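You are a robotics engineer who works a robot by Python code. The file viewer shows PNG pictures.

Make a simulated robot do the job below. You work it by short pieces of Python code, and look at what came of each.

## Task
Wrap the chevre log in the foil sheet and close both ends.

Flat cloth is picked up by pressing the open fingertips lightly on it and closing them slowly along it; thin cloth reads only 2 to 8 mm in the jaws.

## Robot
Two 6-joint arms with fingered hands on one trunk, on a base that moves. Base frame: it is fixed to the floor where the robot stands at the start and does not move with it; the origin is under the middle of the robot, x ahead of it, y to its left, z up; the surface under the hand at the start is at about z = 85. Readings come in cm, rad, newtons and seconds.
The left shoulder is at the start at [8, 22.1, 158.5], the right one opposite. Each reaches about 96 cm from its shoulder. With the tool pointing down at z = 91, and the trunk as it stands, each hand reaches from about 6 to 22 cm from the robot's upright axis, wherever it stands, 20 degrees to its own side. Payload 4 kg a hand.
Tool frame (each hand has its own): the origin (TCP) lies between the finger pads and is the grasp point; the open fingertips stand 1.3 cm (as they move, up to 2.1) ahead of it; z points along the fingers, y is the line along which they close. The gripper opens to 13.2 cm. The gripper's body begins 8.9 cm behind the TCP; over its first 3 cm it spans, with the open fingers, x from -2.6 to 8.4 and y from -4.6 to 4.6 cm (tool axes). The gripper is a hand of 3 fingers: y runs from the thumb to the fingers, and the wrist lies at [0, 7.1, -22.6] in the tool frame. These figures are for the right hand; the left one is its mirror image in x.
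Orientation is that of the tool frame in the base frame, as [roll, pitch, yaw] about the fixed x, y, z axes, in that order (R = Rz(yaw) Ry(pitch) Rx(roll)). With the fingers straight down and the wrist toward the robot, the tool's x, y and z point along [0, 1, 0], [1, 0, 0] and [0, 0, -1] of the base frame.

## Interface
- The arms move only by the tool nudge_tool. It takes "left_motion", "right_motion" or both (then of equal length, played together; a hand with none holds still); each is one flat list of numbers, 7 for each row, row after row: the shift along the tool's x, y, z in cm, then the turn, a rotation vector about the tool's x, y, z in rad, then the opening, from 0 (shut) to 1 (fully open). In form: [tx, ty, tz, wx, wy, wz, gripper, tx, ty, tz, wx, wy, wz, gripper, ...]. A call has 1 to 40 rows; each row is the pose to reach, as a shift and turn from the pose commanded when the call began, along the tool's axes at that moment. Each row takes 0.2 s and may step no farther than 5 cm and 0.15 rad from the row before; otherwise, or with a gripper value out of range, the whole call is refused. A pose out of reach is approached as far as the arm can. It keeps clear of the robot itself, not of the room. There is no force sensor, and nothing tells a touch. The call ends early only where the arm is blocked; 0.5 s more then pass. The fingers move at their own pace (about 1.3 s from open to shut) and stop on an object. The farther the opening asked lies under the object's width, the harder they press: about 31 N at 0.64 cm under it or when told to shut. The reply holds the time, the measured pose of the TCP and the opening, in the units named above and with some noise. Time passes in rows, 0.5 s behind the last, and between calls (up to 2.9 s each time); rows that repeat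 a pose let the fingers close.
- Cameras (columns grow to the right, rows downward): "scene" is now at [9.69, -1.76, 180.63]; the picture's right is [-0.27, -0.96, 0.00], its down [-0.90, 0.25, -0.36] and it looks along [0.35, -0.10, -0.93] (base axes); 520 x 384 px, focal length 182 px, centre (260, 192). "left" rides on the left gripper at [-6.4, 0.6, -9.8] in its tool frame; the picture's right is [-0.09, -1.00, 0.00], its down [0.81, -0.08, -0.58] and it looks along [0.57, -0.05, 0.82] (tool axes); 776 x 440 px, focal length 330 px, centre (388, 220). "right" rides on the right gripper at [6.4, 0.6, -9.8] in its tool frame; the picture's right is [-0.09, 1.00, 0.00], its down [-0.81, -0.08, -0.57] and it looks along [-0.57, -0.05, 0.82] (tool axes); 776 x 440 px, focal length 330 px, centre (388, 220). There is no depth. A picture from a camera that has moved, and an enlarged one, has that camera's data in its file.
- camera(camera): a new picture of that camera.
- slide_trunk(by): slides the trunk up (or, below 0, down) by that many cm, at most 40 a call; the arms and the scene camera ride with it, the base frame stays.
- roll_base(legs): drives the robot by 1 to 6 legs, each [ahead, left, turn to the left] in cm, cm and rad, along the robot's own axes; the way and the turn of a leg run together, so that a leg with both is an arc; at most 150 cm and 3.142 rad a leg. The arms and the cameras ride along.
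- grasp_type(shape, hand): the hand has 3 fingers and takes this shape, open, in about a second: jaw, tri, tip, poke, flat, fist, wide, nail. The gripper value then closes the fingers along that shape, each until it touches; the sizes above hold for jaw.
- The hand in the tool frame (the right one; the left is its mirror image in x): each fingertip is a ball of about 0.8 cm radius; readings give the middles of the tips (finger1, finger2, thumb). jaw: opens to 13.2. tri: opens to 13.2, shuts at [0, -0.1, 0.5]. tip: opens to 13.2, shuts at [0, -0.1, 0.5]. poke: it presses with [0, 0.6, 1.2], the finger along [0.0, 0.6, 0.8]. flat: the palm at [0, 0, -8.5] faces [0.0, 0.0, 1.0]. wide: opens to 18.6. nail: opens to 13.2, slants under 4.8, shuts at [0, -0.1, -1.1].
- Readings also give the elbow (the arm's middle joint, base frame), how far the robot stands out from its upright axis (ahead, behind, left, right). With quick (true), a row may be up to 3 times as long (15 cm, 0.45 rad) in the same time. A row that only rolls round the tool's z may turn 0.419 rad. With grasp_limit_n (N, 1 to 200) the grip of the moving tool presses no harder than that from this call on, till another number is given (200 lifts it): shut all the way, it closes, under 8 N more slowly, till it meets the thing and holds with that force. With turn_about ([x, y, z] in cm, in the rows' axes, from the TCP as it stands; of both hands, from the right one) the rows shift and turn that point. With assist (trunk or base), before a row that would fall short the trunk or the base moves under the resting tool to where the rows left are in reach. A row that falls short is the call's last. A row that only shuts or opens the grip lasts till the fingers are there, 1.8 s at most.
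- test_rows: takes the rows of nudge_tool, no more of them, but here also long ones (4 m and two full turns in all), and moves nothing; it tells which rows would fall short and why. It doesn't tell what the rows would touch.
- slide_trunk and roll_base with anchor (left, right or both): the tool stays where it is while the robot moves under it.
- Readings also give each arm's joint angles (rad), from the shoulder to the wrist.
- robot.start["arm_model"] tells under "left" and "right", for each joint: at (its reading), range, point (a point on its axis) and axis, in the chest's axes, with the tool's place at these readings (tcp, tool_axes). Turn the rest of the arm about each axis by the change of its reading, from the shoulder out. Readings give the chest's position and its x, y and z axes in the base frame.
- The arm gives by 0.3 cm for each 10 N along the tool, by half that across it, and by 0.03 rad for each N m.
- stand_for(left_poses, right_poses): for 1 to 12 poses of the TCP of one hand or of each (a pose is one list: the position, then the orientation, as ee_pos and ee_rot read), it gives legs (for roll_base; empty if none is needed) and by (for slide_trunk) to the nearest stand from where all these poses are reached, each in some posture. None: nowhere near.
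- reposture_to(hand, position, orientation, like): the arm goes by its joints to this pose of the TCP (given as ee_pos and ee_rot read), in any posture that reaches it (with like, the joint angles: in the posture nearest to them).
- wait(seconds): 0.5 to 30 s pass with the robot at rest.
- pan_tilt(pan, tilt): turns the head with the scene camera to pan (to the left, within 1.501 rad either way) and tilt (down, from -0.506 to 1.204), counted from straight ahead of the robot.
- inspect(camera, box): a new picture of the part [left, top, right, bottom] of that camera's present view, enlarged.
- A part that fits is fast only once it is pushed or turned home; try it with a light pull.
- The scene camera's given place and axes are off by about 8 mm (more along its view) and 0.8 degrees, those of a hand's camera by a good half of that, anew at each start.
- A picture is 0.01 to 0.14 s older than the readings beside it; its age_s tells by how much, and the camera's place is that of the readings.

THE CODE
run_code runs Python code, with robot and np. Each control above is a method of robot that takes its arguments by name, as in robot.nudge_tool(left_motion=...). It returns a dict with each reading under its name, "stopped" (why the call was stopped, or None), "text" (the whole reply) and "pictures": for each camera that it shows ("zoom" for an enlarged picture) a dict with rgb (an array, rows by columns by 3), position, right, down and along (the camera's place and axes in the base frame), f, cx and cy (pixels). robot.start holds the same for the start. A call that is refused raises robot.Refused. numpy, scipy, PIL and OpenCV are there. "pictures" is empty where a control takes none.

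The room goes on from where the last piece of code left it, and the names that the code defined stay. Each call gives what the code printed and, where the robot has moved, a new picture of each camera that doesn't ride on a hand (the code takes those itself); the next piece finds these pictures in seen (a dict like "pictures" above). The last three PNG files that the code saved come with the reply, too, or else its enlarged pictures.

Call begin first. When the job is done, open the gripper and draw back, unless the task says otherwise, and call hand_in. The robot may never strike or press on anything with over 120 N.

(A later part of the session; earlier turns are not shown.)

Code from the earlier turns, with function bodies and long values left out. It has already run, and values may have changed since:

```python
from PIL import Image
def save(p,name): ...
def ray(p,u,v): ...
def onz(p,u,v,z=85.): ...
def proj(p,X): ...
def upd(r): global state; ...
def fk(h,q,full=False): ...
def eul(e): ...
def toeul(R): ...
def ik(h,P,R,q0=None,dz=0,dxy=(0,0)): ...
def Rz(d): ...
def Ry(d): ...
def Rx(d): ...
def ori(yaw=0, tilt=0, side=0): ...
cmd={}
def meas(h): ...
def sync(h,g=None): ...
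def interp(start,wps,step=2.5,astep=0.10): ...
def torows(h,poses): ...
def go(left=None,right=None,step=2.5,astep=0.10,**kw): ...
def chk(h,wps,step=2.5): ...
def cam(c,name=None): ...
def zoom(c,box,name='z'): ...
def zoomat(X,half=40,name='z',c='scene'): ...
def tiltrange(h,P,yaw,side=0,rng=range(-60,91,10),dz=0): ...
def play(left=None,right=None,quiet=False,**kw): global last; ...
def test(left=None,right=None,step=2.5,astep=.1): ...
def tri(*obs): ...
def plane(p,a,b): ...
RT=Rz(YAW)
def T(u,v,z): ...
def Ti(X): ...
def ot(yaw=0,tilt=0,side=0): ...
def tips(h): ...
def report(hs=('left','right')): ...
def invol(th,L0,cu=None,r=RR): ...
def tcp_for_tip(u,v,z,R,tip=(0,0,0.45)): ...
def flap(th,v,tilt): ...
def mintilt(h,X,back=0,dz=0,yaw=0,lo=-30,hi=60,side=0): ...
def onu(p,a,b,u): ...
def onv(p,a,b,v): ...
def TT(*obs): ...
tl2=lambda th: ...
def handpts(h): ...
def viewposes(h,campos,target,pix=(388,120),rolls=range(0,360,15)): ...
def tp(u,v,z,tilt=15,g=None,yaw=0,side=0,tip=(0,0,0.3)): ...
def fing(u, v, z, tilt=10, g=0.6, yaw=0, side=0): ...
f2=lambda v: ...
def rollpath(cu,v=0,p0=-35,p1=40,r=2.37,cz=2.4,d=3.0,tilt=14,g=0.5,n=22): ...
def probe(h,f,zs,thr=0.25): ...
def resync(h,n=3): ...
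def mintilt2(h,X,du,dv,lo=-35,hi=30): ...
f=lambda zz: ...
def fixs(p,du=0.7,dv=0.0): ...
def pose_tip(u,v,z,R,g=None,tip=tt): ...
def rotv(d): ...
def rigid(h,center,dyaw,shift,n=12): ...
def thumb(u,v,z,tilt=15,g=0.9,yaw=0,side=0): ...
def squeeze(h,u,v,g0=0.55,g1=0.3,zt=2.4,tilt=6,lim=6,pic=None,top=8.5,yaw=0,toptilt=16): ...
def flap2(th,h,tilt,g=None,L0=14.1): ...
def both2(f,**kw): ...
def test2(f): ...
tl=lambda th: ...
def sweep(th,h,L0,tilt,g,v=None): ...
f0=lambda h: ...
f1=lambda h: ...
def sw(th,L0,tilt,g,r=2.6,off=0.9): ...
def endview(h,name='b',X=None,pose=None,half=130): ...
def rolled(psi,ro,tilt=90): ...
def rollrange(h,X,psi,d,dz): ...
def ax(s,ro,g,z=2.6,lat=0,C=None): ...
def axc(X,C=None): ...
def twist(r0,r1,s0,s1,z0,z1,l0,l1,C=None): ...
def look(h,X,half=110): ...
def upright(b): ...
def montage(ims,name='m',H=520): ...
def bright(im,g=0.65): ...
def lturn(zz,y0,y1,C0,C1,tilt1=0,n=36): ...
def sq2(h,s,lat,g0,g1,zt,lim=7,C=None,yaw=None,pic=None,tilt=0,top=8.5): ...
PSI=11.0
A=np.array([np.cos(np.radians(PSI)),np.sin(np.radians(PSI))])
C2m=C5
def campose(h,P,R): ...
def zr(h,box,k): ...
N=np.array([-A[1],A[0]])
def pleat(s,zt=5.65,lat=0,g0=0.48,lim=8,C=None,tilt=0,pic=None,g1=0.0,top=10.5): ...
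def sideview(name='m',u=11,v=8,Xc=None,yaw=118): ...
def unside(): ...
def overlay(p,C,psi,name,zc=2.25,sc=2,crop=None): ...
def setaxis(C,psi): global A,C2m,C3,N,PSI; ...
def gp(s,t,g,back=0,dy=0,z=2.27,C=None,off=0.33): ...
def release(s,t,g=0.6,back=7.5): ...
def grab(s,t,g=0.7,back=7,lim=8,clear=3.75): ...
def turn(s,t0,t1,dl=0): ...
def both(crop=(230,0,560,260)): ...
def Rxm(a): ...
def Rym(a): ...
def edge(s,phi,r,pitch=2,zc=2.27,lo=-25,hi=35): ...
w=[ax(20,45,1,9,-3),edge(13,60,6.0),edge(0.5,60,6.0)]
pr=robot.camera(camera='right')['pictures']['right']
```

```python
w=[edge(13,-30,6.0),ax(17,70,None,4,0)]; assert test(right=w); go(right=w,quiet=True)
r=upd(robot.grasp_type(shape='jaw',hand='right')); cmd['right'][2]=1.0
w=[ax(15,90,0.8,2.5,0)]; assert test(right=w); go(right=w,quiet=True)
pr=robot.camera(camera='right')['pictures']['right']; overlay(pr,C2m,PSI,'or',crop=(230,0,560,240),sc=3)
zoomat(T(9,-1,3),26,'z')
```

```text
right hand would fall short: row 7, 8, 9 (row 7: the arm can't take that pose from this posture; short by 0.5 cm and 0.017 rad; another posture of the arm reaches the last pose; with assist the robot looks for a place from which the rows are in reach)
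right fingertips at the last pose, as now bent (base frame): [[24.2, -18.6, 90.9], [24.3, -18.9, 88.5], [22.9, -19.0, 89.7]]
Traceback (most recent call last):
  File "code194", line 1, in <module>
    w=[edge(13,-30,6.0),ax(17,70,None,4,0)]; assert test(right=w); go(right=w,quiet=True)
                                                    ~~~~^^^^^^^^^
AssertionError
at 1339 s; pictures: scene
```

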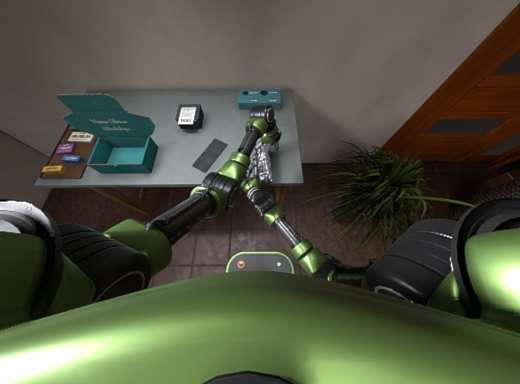

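```python
print(last['right_joint angles'], last['right_elbow'])
am=robot.start['arm_model']['right']
try: print([j['range'] for j in am['joints']])
except Exception as e: print(str(am)[:900])
for nm,w in {'a':[edge(1,0,7),edge(1,60,7),edge(13,60,6),ax(15,90,None,3,-1)],
             'b':[edge(1,0,7),edge(13,0,7),ax(15,90,None,3,0)],
             'c':[edge(1,0,7),edge(1,60,7),edge(13,60,6),ax(20,45,None,9,-3)]}.items():
    print(nm,test(right=w))
```

```text
[-0.642, -0.133, 0.0, 1.618, 0.066, -0.171, 1.143] [-12.18, -36.87, 100.84]
{'at': [0.13963, 0.7271, 0.0, 0.6086, -0.09948, -2.02476, -0.15115], 'range': [[-1.8675, 1.8675], [-1.15192, 2.16421], [0.0, 0.0], [0.03491, 2.56563], [-2.86234, 2.86234], [-2.00713, 2.00713], [-3.00197, 3.00197]], 'point': [[7.38, -22.04, 10.41], [7.42, -22.04, 0.05], [14.86, -23.09, -8.33], [35.0, -25.92, -25.34], [44.69, -27.28, -31.55], [67.11, -30.43, -36.88], [62.64, -30.43, -42.27]], 'axis': [[0.0037, -0.0002, -1.0], [-0.1392, -0.9903, -0.0003], [0.0, 0.0, 0.0], [-0.1392, -0.9903, -0.0003], [0.9639, -0.1355, -0.2293], [-0.116, -0.9886, 0.0964], [-0.6382, -0.0002, -0.7699]], 'slides': [False, False, False, False, False, False, False], 'tcp': [60.17, -30.43, -59.48], 'tool_axes': [[0.0001, 1.0, -0.0003], [1.0, -0.0001, 0.006], [0.006, -0.0003, -1.0]]}
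a True
b True
c True
at 1339 s; pictures: scene
```

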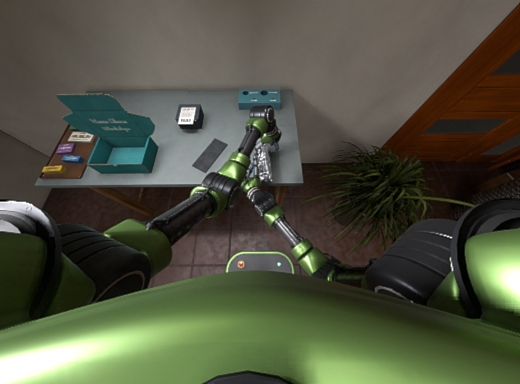

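```python
go(right=[edge(1,0,7),edge(1,60,7),edge(13,60,6),ax(16,90,None,3,-1)],quiet=True)
r=upd(robot.grasp_type(shape='jaw',hand='right')); cmd['right'][2]=1.0
w=[ax(15,90,0.8,2.5,0)]; assert test(right=w); go(right=w,quiet=True); print(last['right_joint angles'])
pr=robot.camera(camera='right')['pictures']['right']; overlay(pr,C2m,PSI,'or',crop=(230,0,560,240),sc=3)
zoomat(T(9,-1,3),26,'z')
```

```text
[-0.45, -0.475, 0.0, 1.679, 2.309, -0.524, -0.808]
at 1346 s; pictures: scene, or.png, z.png
```

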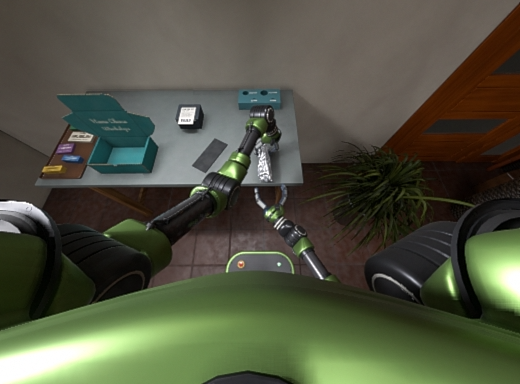

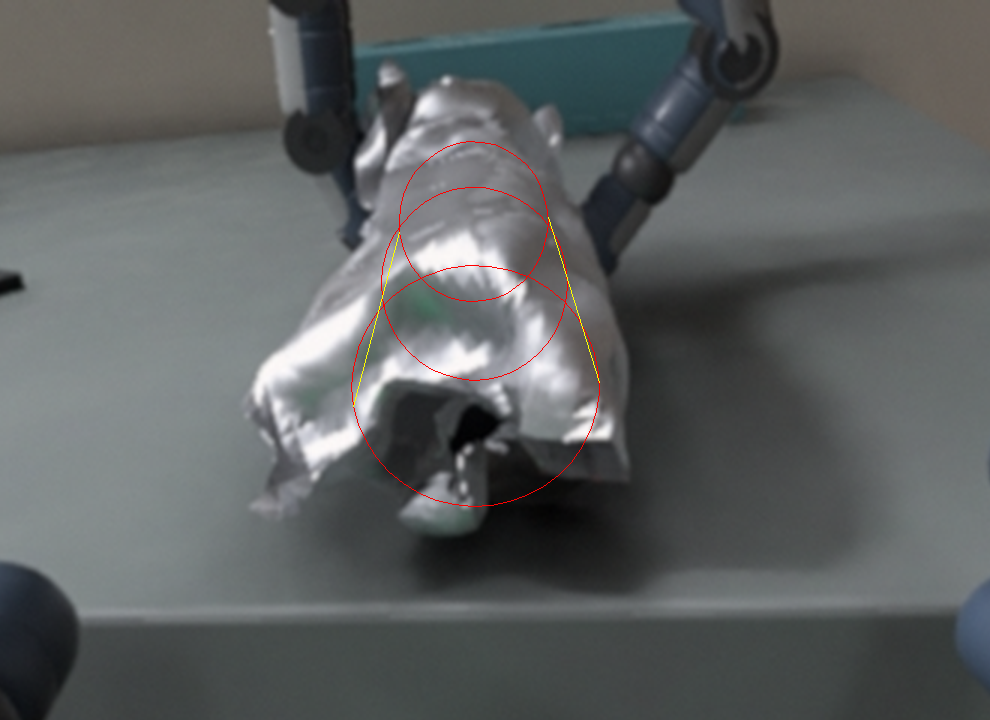

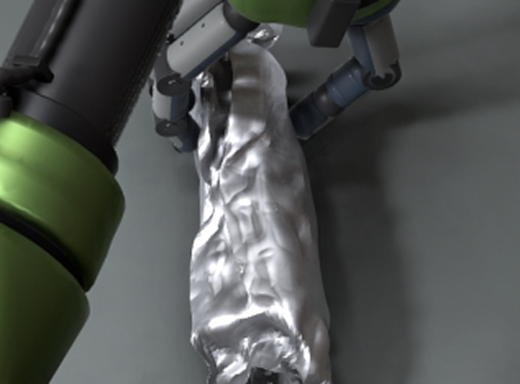

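```python
turn(-4.8,15,0)
go(left=[gp(-4.8,0,0.45)+(3,),gp(-4.8,0,0.62)+(3,)],quiet=True)
go(left=[gp(-4.8,0,0.62,7)],step=1.0,quiet=True)
go(left=[gp(0.5,0,0.55,6.5)],quiet=True)
both()
```

```text
left: T=[15.27 -0.26  2.97] err=[-0.1   0.05 -0.08] aerr=[ 0.27  0.38 -0.21] gap=4.7 tips=[[16.03, 3.28, 2.45], [13.62, 2.82, 2.52], [15.66, -3.23, 2.55]]
at 1353 s; pictures: scene, m.png
```

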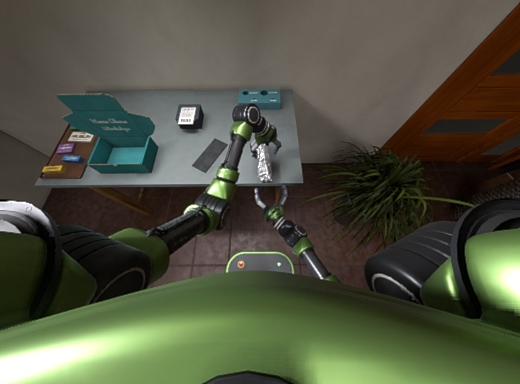

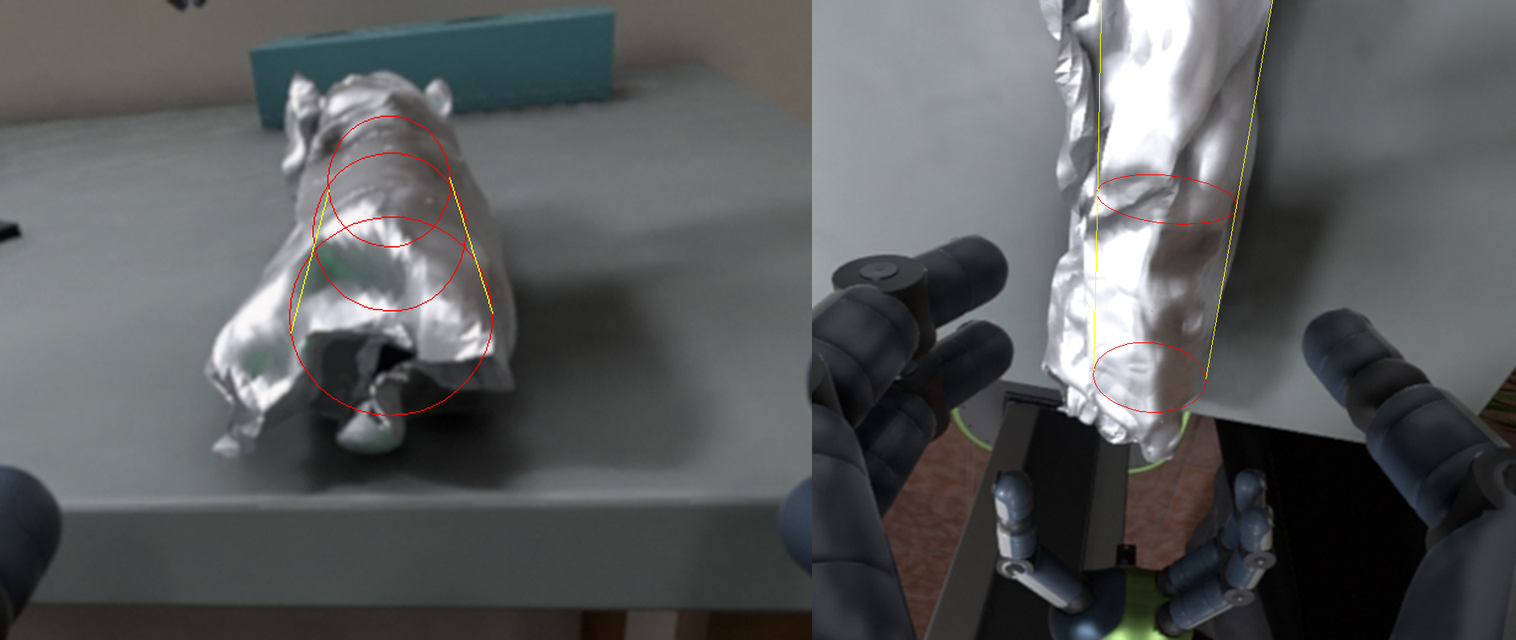

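```python
def stroke(s,g0=0.43,zt=2.1,lat=0.1,hold=False,lim=7,top=6.5,pic=None):
    C=C2m+N*lat
    w=[gp(s,0,g0,top,C=C),gp(s,0,g0,0,z=zt-0.33,C=C)]
    assert test(left=w); go(left=w[:1],quiet=True); go(left=w[1:],step=0.7,quiet=True)
    go(left=[gp(s,0,0.25,0,z=zt-0.33)+(6,),(None,None,None,3)],grasp_limit_n=lim)
    if pic: cam('right',pic)
    if not hold:
        go(left=[(None,None,0.45,3),(None,None,0.56,3)],quiet=True); go(left=[gp(s,0,0.56,top)],step=1.0,quiet=True)
stroke(1.8)
stroke(5.0,g0=0.47,lat=0.35,pic='r0')
go(left=[gp(0.5,0,0.55,6.5)],quiet=True)
both()
```

```text
left: T=[ 8.79 -1.12  2.51] err=[-0.04  0.04 -0.04] aerr=[ 0.17  0.31 -0.09] gap=4.8 tips=[[9.52, 2.24, 2.0], [7.11, 1.85, 2.0], [9.19, -4.33, 2.04]]
left: T=[ 5.62 -1.51  2.52] err=[-0.03  0.08 -0.03] aerr=[ 0.17  0.31 -0.09] gap=4.72 tips=[[6.4, 1.85, 1.98], [4.02, 1.51, 2.1], [6.05, -4.61, 2.12]]
at 1375 s; pictures: scene, r0.png, m.png
```

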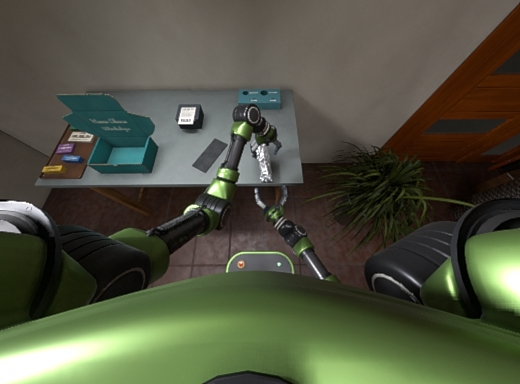

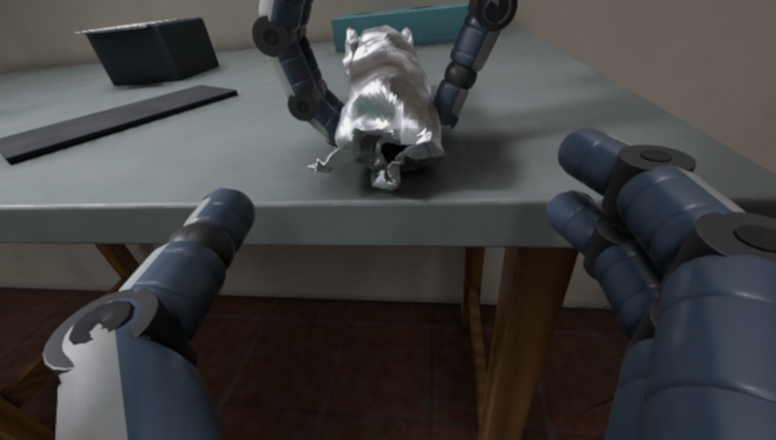

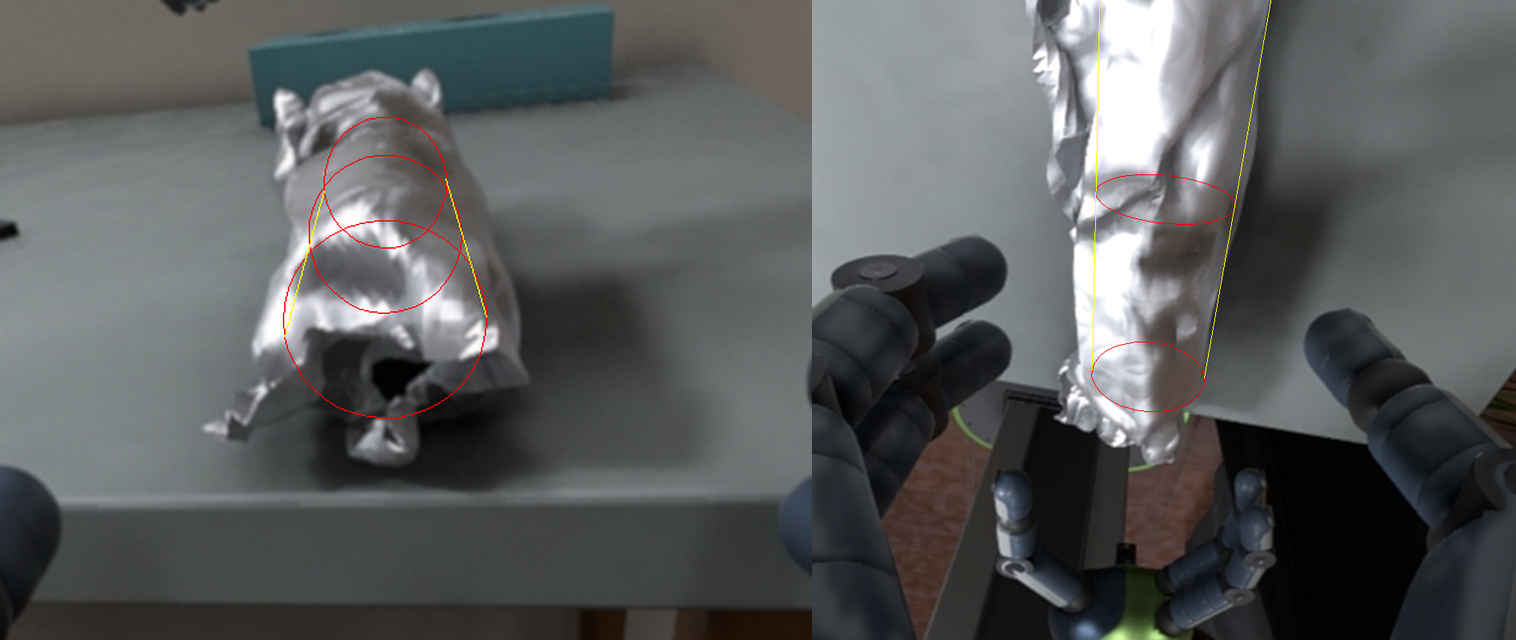

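```python
stroke(1.5,g0=0.47,zt=2.3,lat=0.15,hold=True,lim=8)
old=C2m.copy(); new=np.array([5.4,-4.3])
w=[ax(16,90,0.7,2.5,0,C=new)]; assert test(right=w); go(right=w,quiet=True)
go(left=[gp(1.5,0,None,z=2.02,C=new)],step=0.7); setaxis(new,PSI)
w=[ax(13,90,0.7,1.2,0)]; assert test(right=w); go(right=w,quiet=True)
pr=robot.camera(camera='right')['pictures']['right']; overlay(pr,C2m,PSI,'or',crop=(230,0,560,260),sc=3)
Xe=T(*(C2m-A*8.3),2.4)
i1=upright(look('right',Xe,90))
w=[ax(13,0,0.7,2.3,0)]; assert test(right=w); go(right=w,quiet=True); i2=upright(look('right',Xe,120))
w=[ax(13,-85,0.7,3.3,0)]; assert test(right=w); go(right=w,quiet=True); i3=upright(look('right',Xe,90))
montage([i1,i2,i3],'m',480)
```

```text
left: T=[ 8.98 -0.97  2.72] err=[-0.15  0.15 -0.03] aerr=[ 0.17  0.31 -0.09] gap=4.7 tips=[[9.72, 2.33, 2.26], [7.44, 2.08, 2.22], [9.4, -4.06, 2.27]]
left: T=[ 3.78 -4.56  2.8 ] err=[-0.14 -0.07  0.  ] aerr=[ 0.17  0.31 -0.09] gap=4.69 tips=[[4.51, -1.26, 2.34], [2.21, -1.53, 2.33], [4.2, -7.65, 2.35]]
at 1393 s; pictures: scene, or.png, m.png
```

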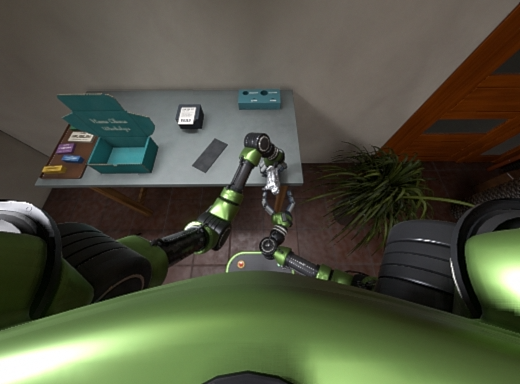

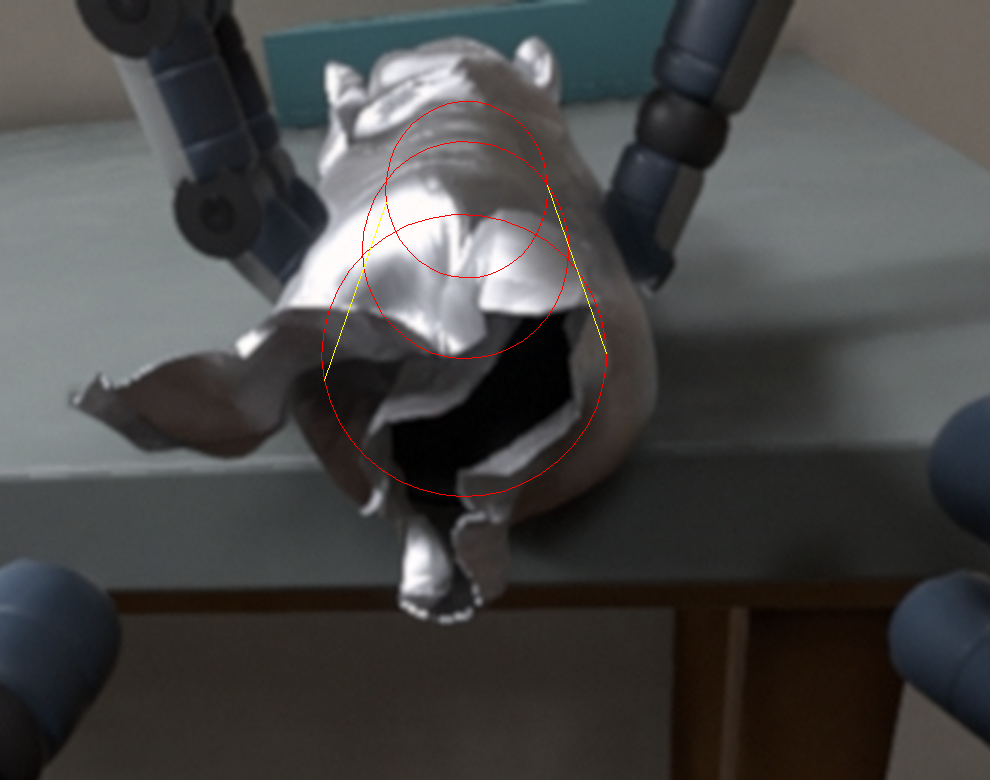

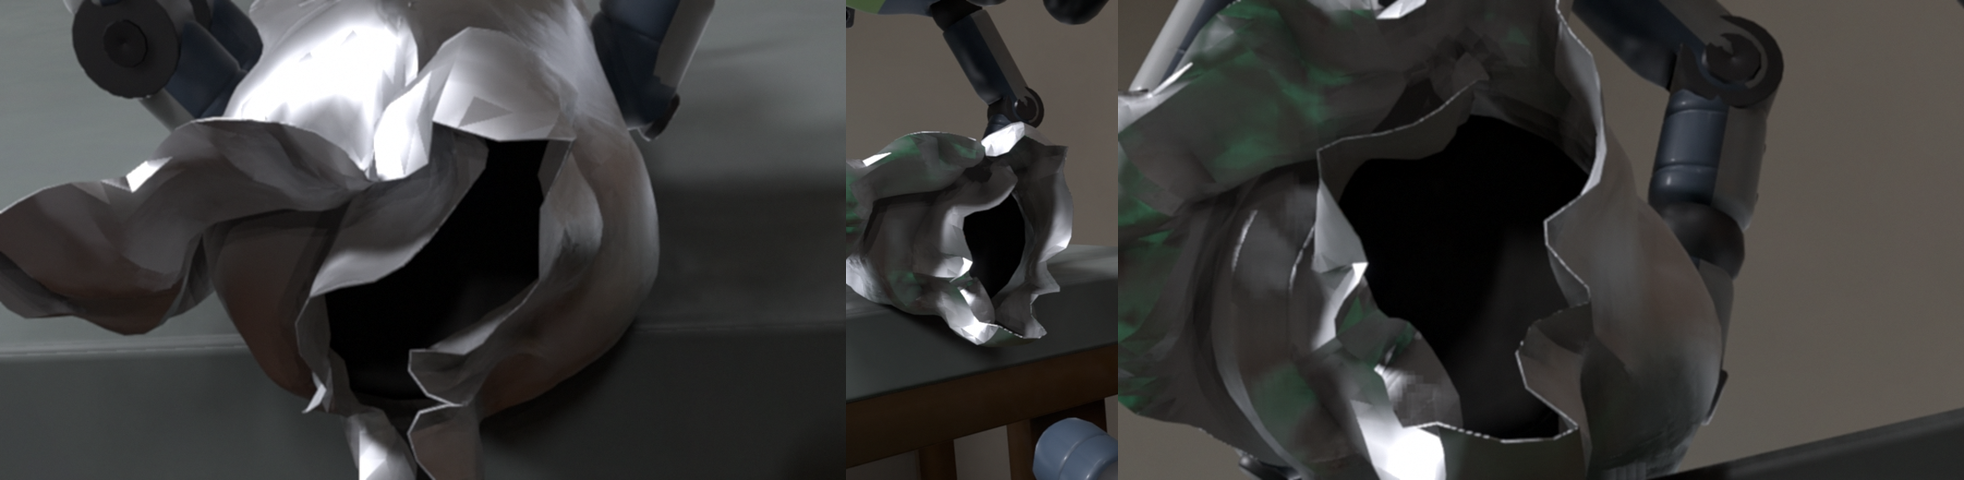

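```python
w=[ax(13,0,0.7,2.3,0)]; go(right=w,quiet=True)
pa=robot.camera(camera='right')['pictures']['right']; overlay(pa,C2m,PSI,'or',crop=(230,0,560,300),sc=3)
w=[ax(15,45,0.7,1.2,0),ax(17,90,0.7,-2.0,0)]; assert test(right=w); go(right=w,quiet=True)
b=look('right',Xe,80); im=(255*(b['rgb']/255.)**0.45).astype(np.uint8); Image.fromarray(im).save('br.png')
p=robot.camera(camera='left')['pictures']['left']; overlay(p,C2m,PSI,'ol',crop=(170,0,610,440),sc=2)
```

```text
at 1405 s; pictures: scene, or.png, br.png, ol.png
```

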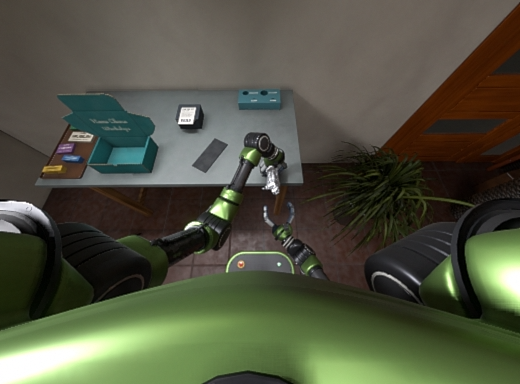

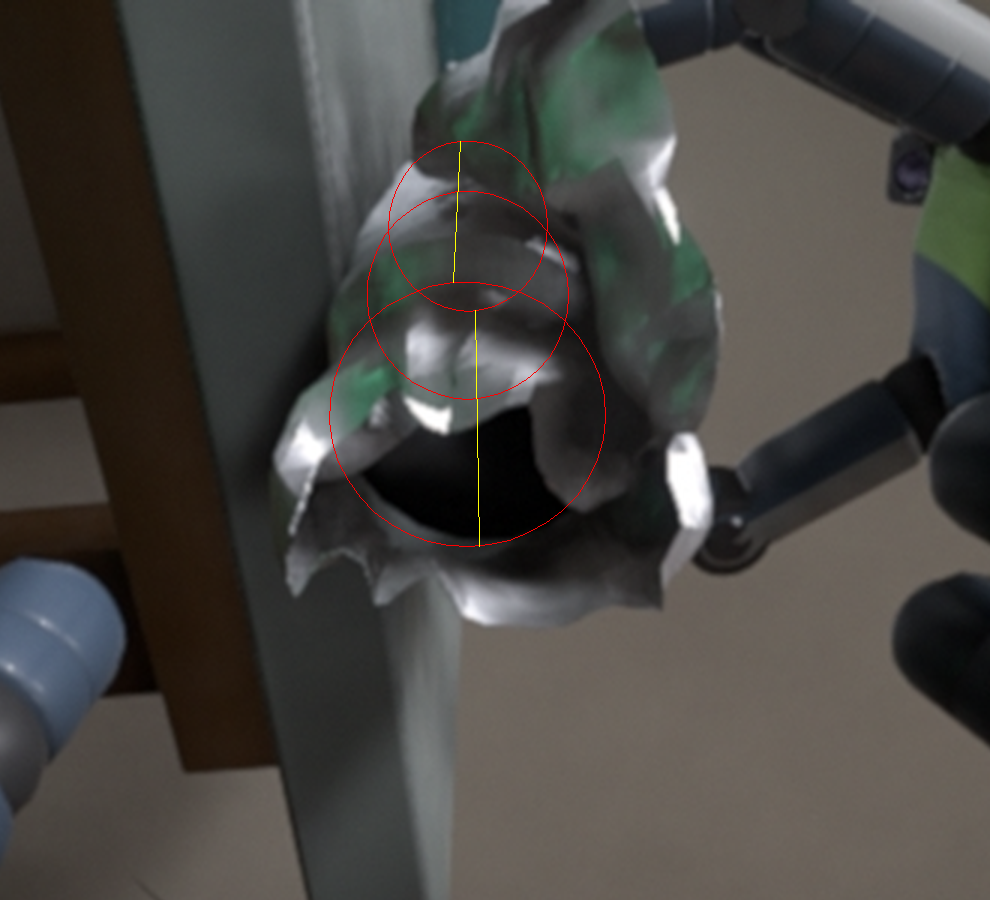

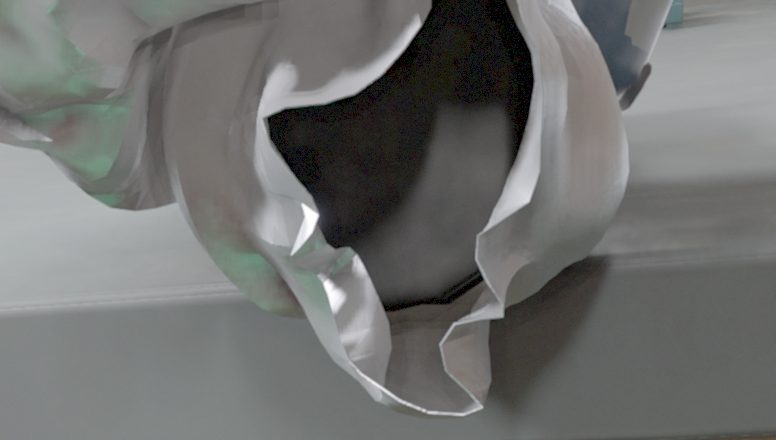

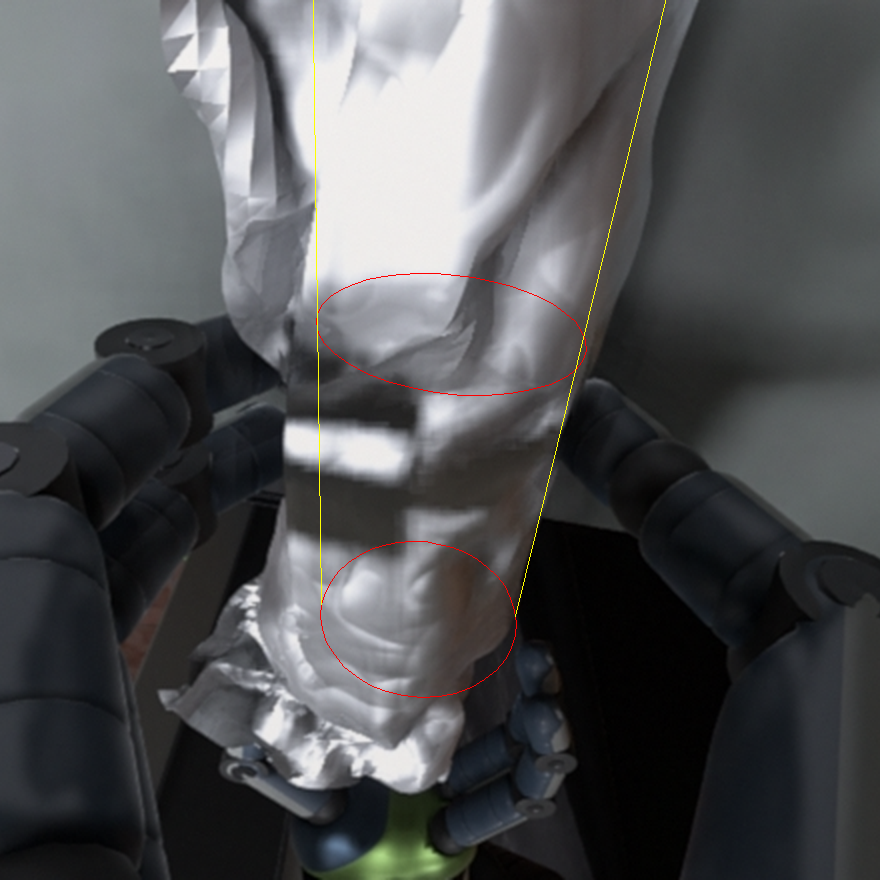

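```python
zc=2.25
w0=[ax(15,90,0.5,zc,0),ax(13,130,0.45,zc,0),ax(7.5,130,0.45,zc,0.1)]
w1=[ax(7.4,r,0.42,zc,0.1) for r in range(120,-41,-10)]
print(test(right=w0))
go(right=w0,step=1.2); cam('right','r0'); print(last['right_joint angles'])
print(test(right=w1))
```

```text
True
right: T=[-2.48 -5.18  2.25] err=[0.01 0.06 0.  ] aerr=[ 0.01 -0.25  0.22] gap=5.98 tips=[[-1.55, -8.7, 0.72], [-1.64, -7.31, -1.08], [-2.5, -2.13, 4.73]]
[-0.367, -0.37, 0.0, 1.454, 2.761, -0.976, -0.635]
True
at 1412 s; pictures: scene, r0.png
```

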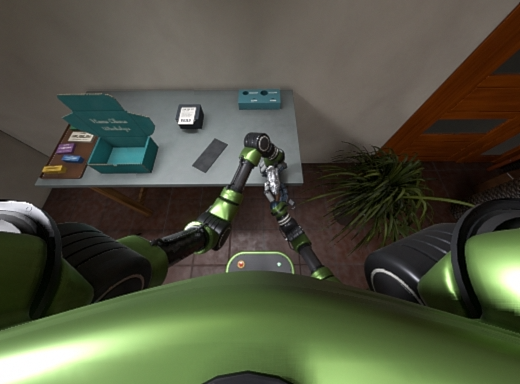

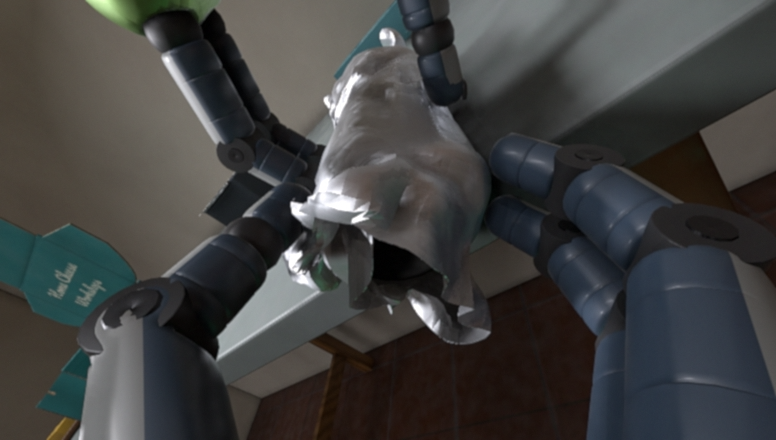

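```python
w1=[ax(7.4,r,0.43,zc,0.0) for r in range(120,39,-10)]
go(right=w1,astep=0.1); cam('right','r0')
w1=[ax(7.4,r,0.43,zc,0.0) for r in range(30,-41,-10)]
go(right=w1,astep=0.1); cam('right','r'); cam('left','l'); report(['left'])
```

```text
right: T=[-2.27 -5.33  2.31] err=[ 0.11 -0.01  0.06] aerr=[-0.28 -0.12 -0.07] gap=5.74 tips=[[-1.61, -6.7, 5.89], [-1.43, -8.52, 4.35], [-2.29, -2.83, -0.63]]
right: T=[-2.29 -5.36  2.3 ] err=[ 0.09 -0.04  0.05] aerr=[-0.12  0.13 -0.23] gap=5.74 tips=[[-2.22, -2.06, 4.35], [-2.05, -3.89, 5.88], [-1.69, -7.76, -0.66]]
left: T=[ 3.85 -4.42  2.7 ] err=[-0.06  0.08 -0.1 ] aerr=[ 0.17  0.31 -0.09] gap=4.68 tips=[[4.59, -1.11, 2.24], [2.26, -1.24, 2.2], [4.27, -7.51, 2.25]]
at 1423 s; pictures: scene, r0.png, r.png, l.png
```

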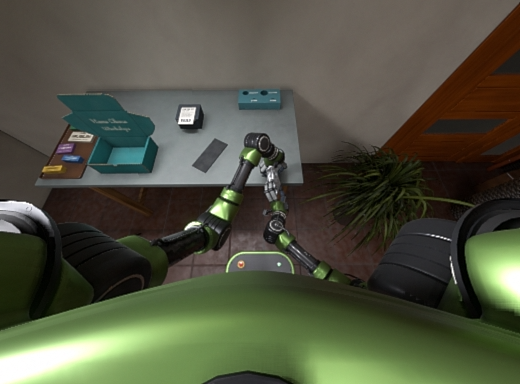

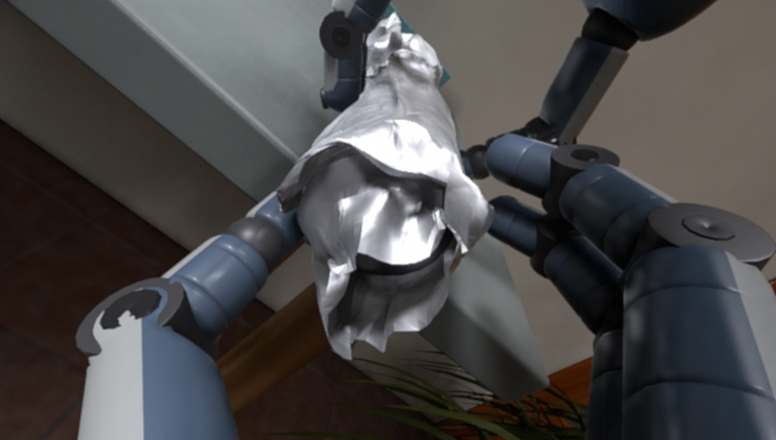

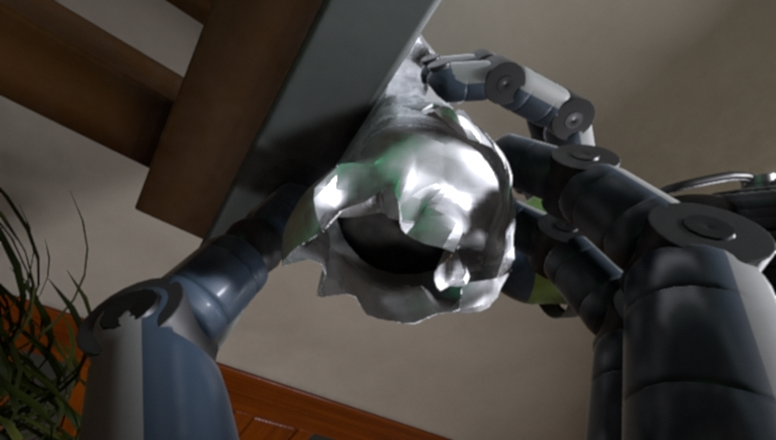

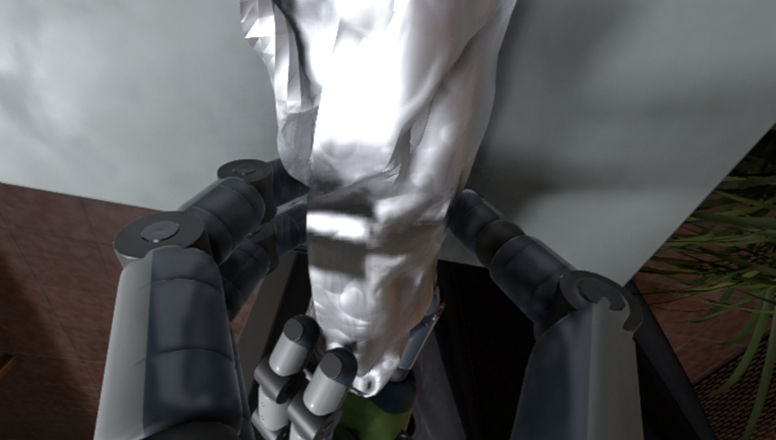

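```python
w1=[ax(7.4,r,0.42,zc,0.0) for r in range(-50,-111,-10)]
assert test(right=w1); go(right=w1,astep=0.1)
go(right=[(None,None,0.58,4)],quiet=True); go(right=[ax(12.5,-110,0.6,zc,0)],step=1.0,quiet=True)
i3=upright(look('right',Xe,110))
w=[ax(12.5,-50,0.6,zc,0),ax(12.5,0,0.6,zc,0)]; assert test(right=w); go(right=w,quiet=True); i2=upright(look('right',Xe,130))
w=[ax(12.5,60,0.6,zc,0),ax(12.5,110,0.6,zc,0)]; assert test(right=w); go(right=w,quiet=True); i1=upright(look('right',Xe,110))
montage([bright(i) for i in (i1,i2,i3)],'m',480); print(last['right_joint angles'])
```

```text
right: T=[-2.25 -5.37  2.28] err=[ 0.13 -0.04  0.03] aerr=[0.05 0.15 0.13] gap=5.55 tips=[[-2.16, -2.27, -0.09], [-2.21, -1.6, 2.14], [-1.37, -8.78, 3.54]]
[-0.358, -0.52, 0.0, 1.611, 2.529, -0.824, -0.75]
at 1442 s; pictures: scene, m.png
```

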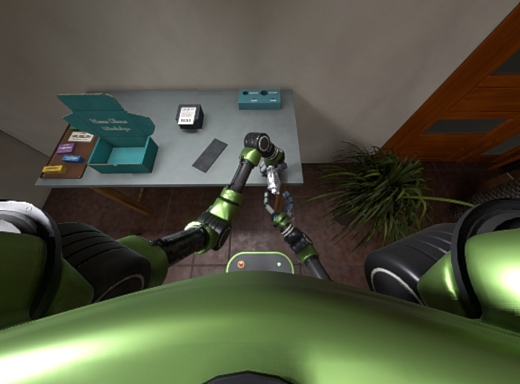

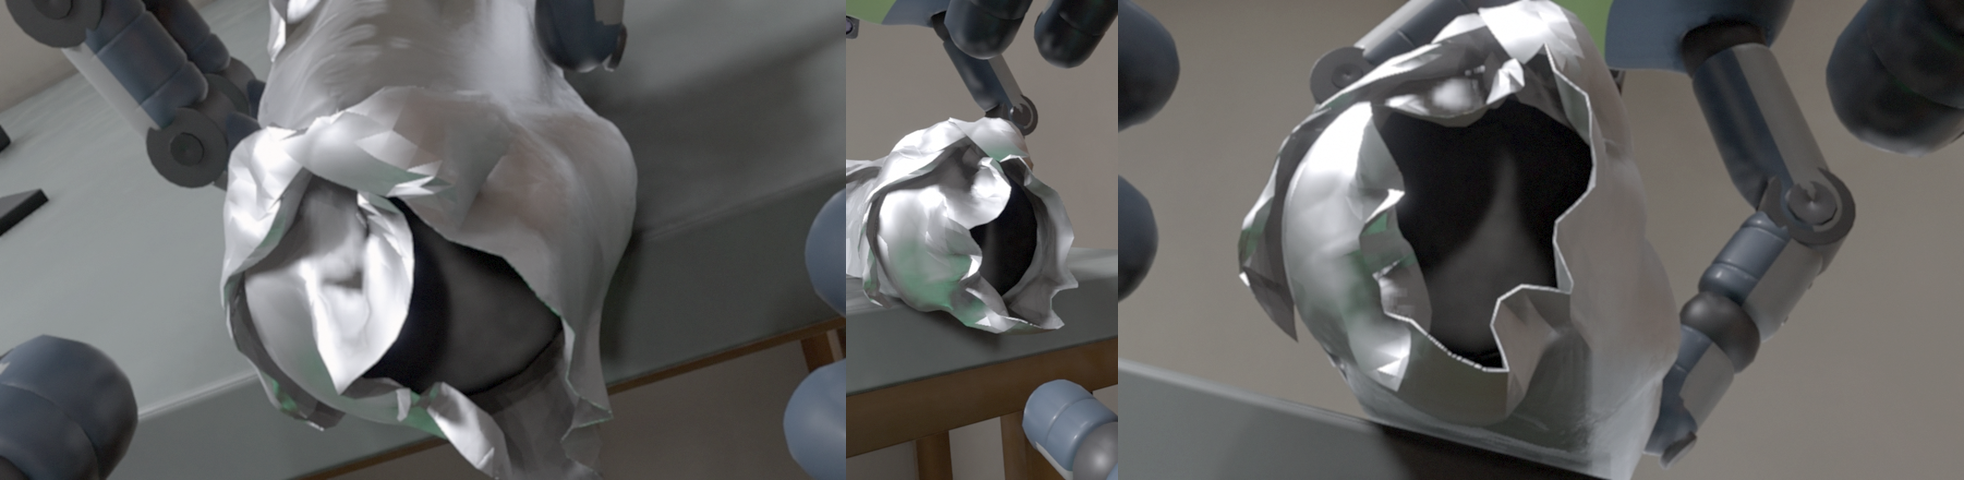

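```python
w0=[ax(11,120,0.47,zc,0),ax(8.95,120,0.47,zc,0)]
assert test(right=w0); go(right=w0,step=0.9,quiet=True)
w1=[ax(8.95,120-30*t,0.47*(1-t),zc+0.1*t,0.55*t) for t in np.linspace(0,1,11)[1:]]
assert test(right=w1); go(right=w1+[(None,None,0,4)],grasp_limit_n=22); report(['left'])
cam('right','r'); cam('left','l'); montage([bright(upright(look('right',Xe,130)))],'m',520)
```

```text
right: T=[-4.01 -5.    2.31] err=[-0.02 -0.02 -0.04] aerr=[ 0.33  0.02 -0.21] gap=4.51 tips=[[-3.23, -7.8, 3.54], [-3.17, -7.95, 1.16], [-4.13, -2.05, 2.34]]
left: T=[ 3.87 -4.46  2.89] err=[-0.04  0.04  0.09] aerr=[-0.14  0.39 -0.04] gap=4.68 tips=[[4.59, -0.97, 2.24], [2.23, -1.24, 2.28], [4.35, -7.48, 2.58]]
at 1450 s; pictures: scene, r.png, l.png, m.png
```

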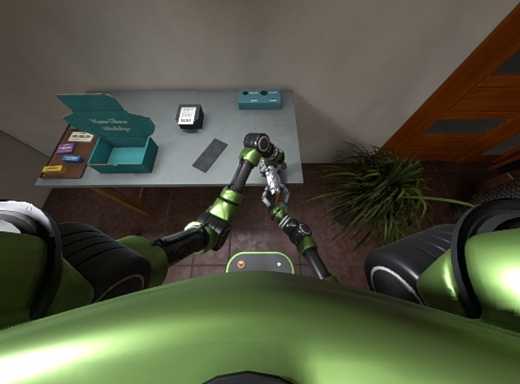

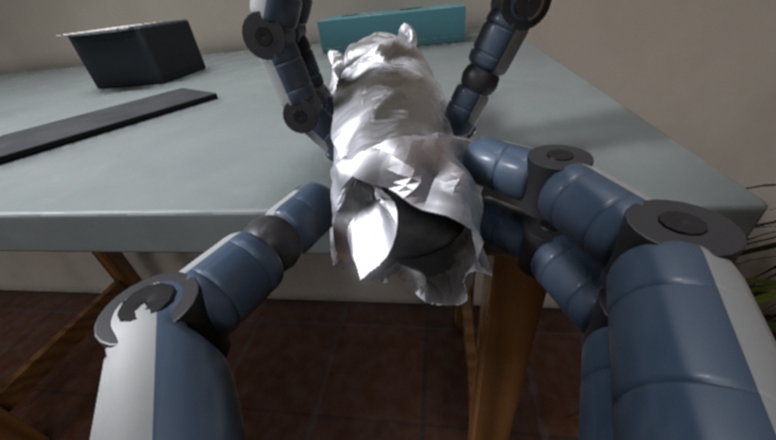

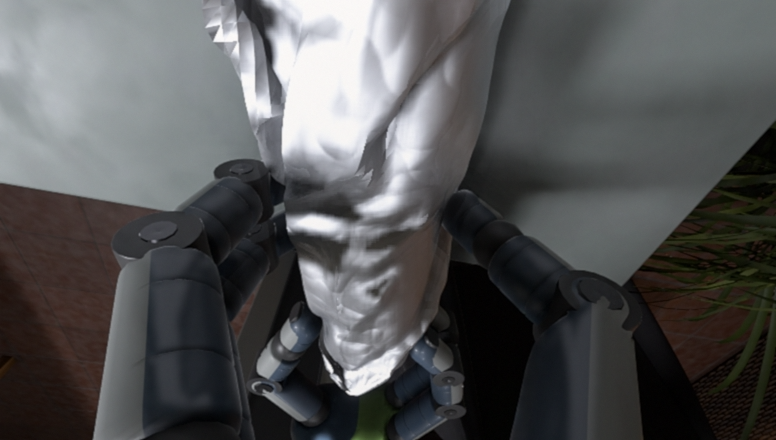

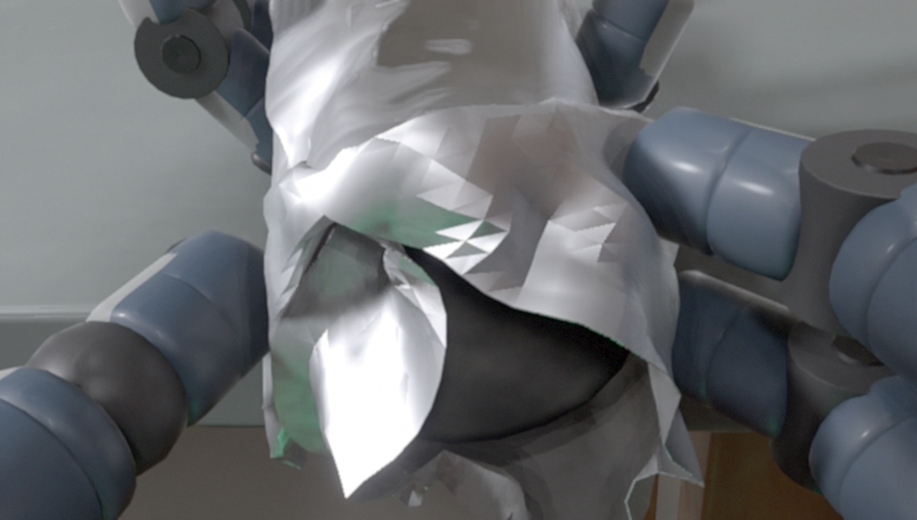

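```python
go(right=[ax(8.95,90,0.45,zc,0.2)+(3,),ax(8.95,90,0.55,zc,0)+(2,)],quiet=True)
go(right=[ax(13,90,0.6,zc,0)],step=1.0,quiet=True); report()
views=[]
for ro,z,lat,s in ((90,-1.0,0,14),(45,1,0,13),(0,zc,0,13),(-80,4.0,0,13)):
    w=[ax(s,ro,0.7,z,lat)]; assert test(right=w); go(right=w,quiet=True); views.append(look('right',Xe,110))
for i,b in enumerate(views): print(i,b['rgb'].shape,np.round(Ti(np.array(b['position'])),1))
Image.fromarray(np.vstack([np.hstack([bright(views[0]['rgb'],.5),bright(views[1]['rgb'],.5)]),np.hstack([bright(views[2]['rgb'],.5),bright(views[3]['rgb'],.5)])]).astype(np.uint8)).save('m.png')
```

```text
left: T=[ 3.92 -4.49  2.85] err=[0.01 0.01 0.05] aerr=[ 0.22  0.37 -0.15] gap=4.66 tips=[[4.65, -1.0, 2.22], [2.37, -1.32, 2.4], [4.35, -7.43, 2.43]]
right: T=[-7.87 -6.05  2.23] err=[ 0.06  0.   -0.02] aerr=[-0.02 -0.1  -0.22] gap=7.86 tips=[[-6.75, -10.64, 3.48], [-6.79, -10.72, 1.08], [-8.09, -1.25, 2.21]]
0 (440, 776, 3) [-18.5  -8.    5.3]
1 (440, 776, 3) [-18.2  -3.2   5.9]
2 (440, 776, 3) [-18.5  -1.    2.8]
3 (440, 776, 3) [-17.9  -5.6  -2.2]
at 1462 s; pictures: scene, m.png
```

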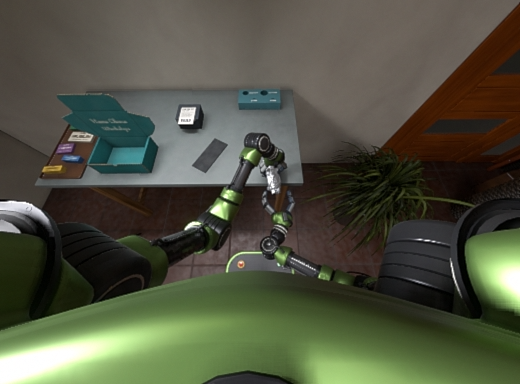

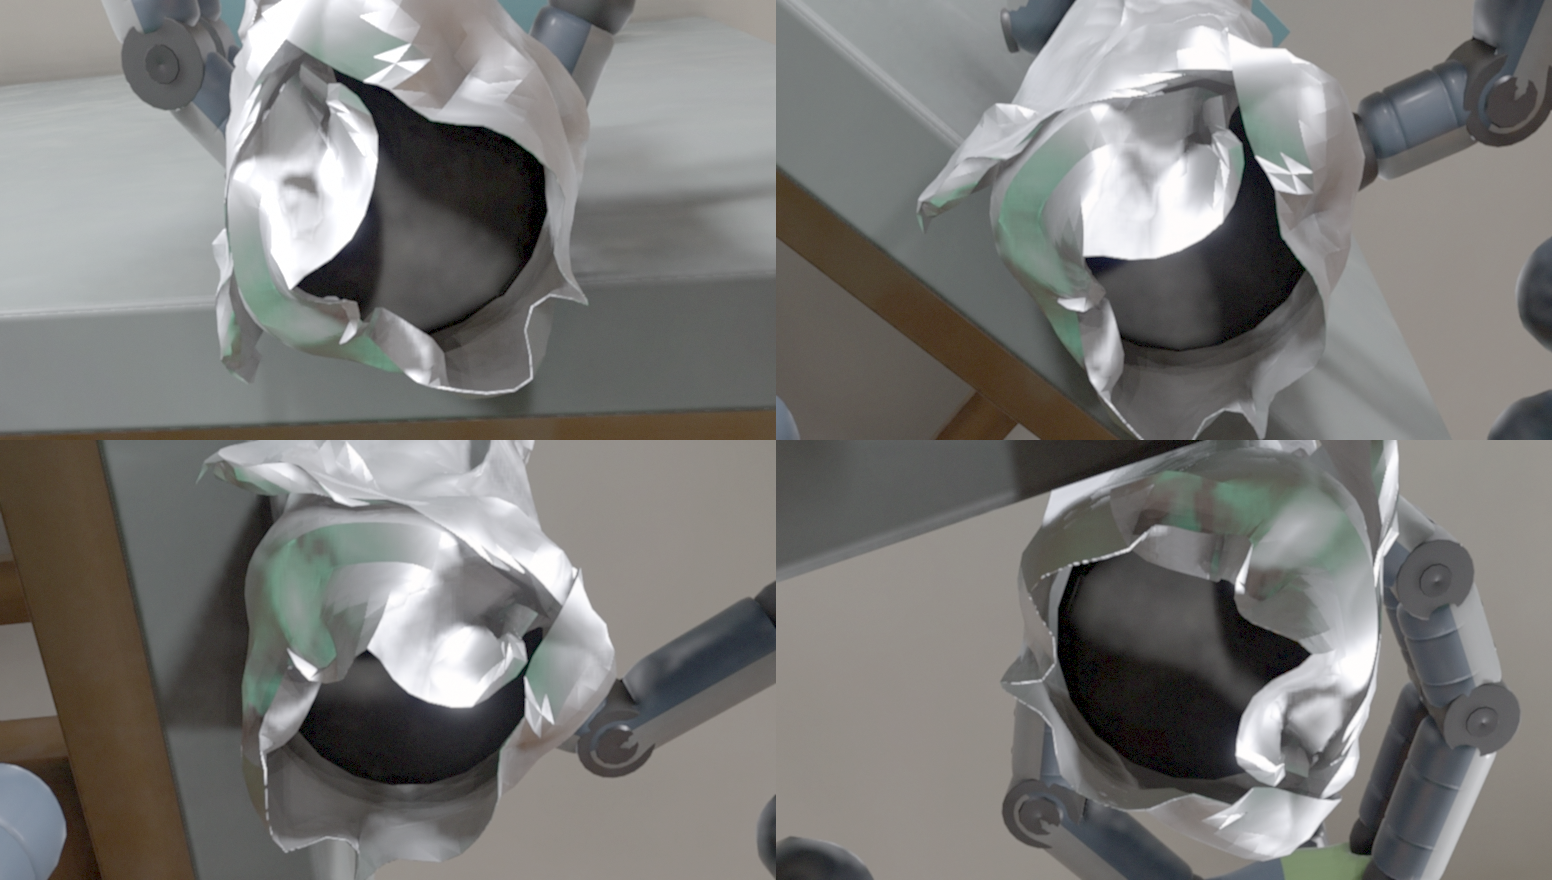

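```python
from scipy.optimize import least_squares
def ray(b,x,y):
    d=np.array(b['along'])+np.array(b['right'])*(x-b['cx'])/b['f']+np.array(b['down'])*(y-b['cy'])/b['f']
    return Ti(np.array(b['position'])), RT.T@d/np.linalg.norm(d)
def toax(X): 
    d=np.array(X[:2])-C2m; return np.array([-d@A,d@N,X[2]])
rim={0:[(546,200),(535,250),(505,295),(465,322),(432,333)],1:[(1310-776,275),(1280-776,310),(1240-776,335),(1190-776,348),(1130-776,342)],
     2:[(298,295),(340,330),(400,344),(460,335),(495,315)],3:[(1070-776,135),(1057-776,190),(1075-776,260),(1120-776,310),(1180-776,335),(1235-776,342)]}
A3=np.array([A[0],A[1],0])
def res(q):
    out=[]
    for i,pts in rim.items():
        for x,y in pts:
            o,d=ray(views[i],x,y); c=np.array([*(C2m-A*q[0]+N*q[1]),q[2]]); t=(c-o)@A3/(d@A3); out.append(np.linalg.norm(o+t*d-c)-q[3])
    return out
f=least_squares(res,[8,0,2.2,2.2]); print(f.x,np.round(f.fun,2))
f2=least_squares(lambda q:res([*q,2.2]),[8,0,2.2]); print(f2.x,np.round(f2.fun,2))
def tri(obs):
    M=np.zeros((3,3)); v=np.zeros(3)
    for b,x,y in obs:
        o,d=ray(b,x,y); Q=np.eye(3)-np.outer(d,d); M+=Q; v+=Q@o
    return np.linalg.solve(M,v)
V=views
print('inner tip',toax(tri([(V[0],290,290),(V[1],1086-776,258),(V[2],368,210)])))
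print('top spark',toax(tri([(V[0],400,68),(V[1],1295-776,182),(V[2],542,275)])))
print('right spike',toax(tri([(V[0],588,304),(V[1],1258-776,436),(V[3],1002-776,244)])))
print('bottom corner',toax(tri([(V[0],530,380),(V[2],287,410),(V[3],1025-776,152)])))
print('lowleft',toax(tri([(V[0],343,343),(V[1],1058-776,303),(V[2],288,212)])))
print('wing tip',toax(tri([(V[0],250,382),(V[1],922-776,232),(V[2],198,38)])))
```

```text
[ 9.04 -0.13  2.37  2.04] [ 0.32  0.32  0.27  0.17  0.12  0.37  0.22  0.07 -0.06 -0.09 -0.19 -0.18 -0.09  0.14  0.3  -0.03 -0.34 -0.66 -0.63 -0.28  0.24]
[ 8.83 -0.03  2.38] [ 0.3   0.3   0.25  0.13  0.06  0.37  0.25  0.11 -0.02 -0.1  -0.21 -0.14 -0.03  0.18  0.29 -0.15 -0.41 -0.67 -0.64 -0.34  0.14]
inner tip [11.46  1.43  2.04]
top spark [10.56 -0.32  4.53]
right spike [11.13 -2.49  1.28]
bottom corner [11.25 -1.63  0.29]
lowleft [10.03  0.95  0.72]
wing tip [ 7.59  3.1  -0.69]
at 1462 s; pictures: none, as the robot has not moved
```

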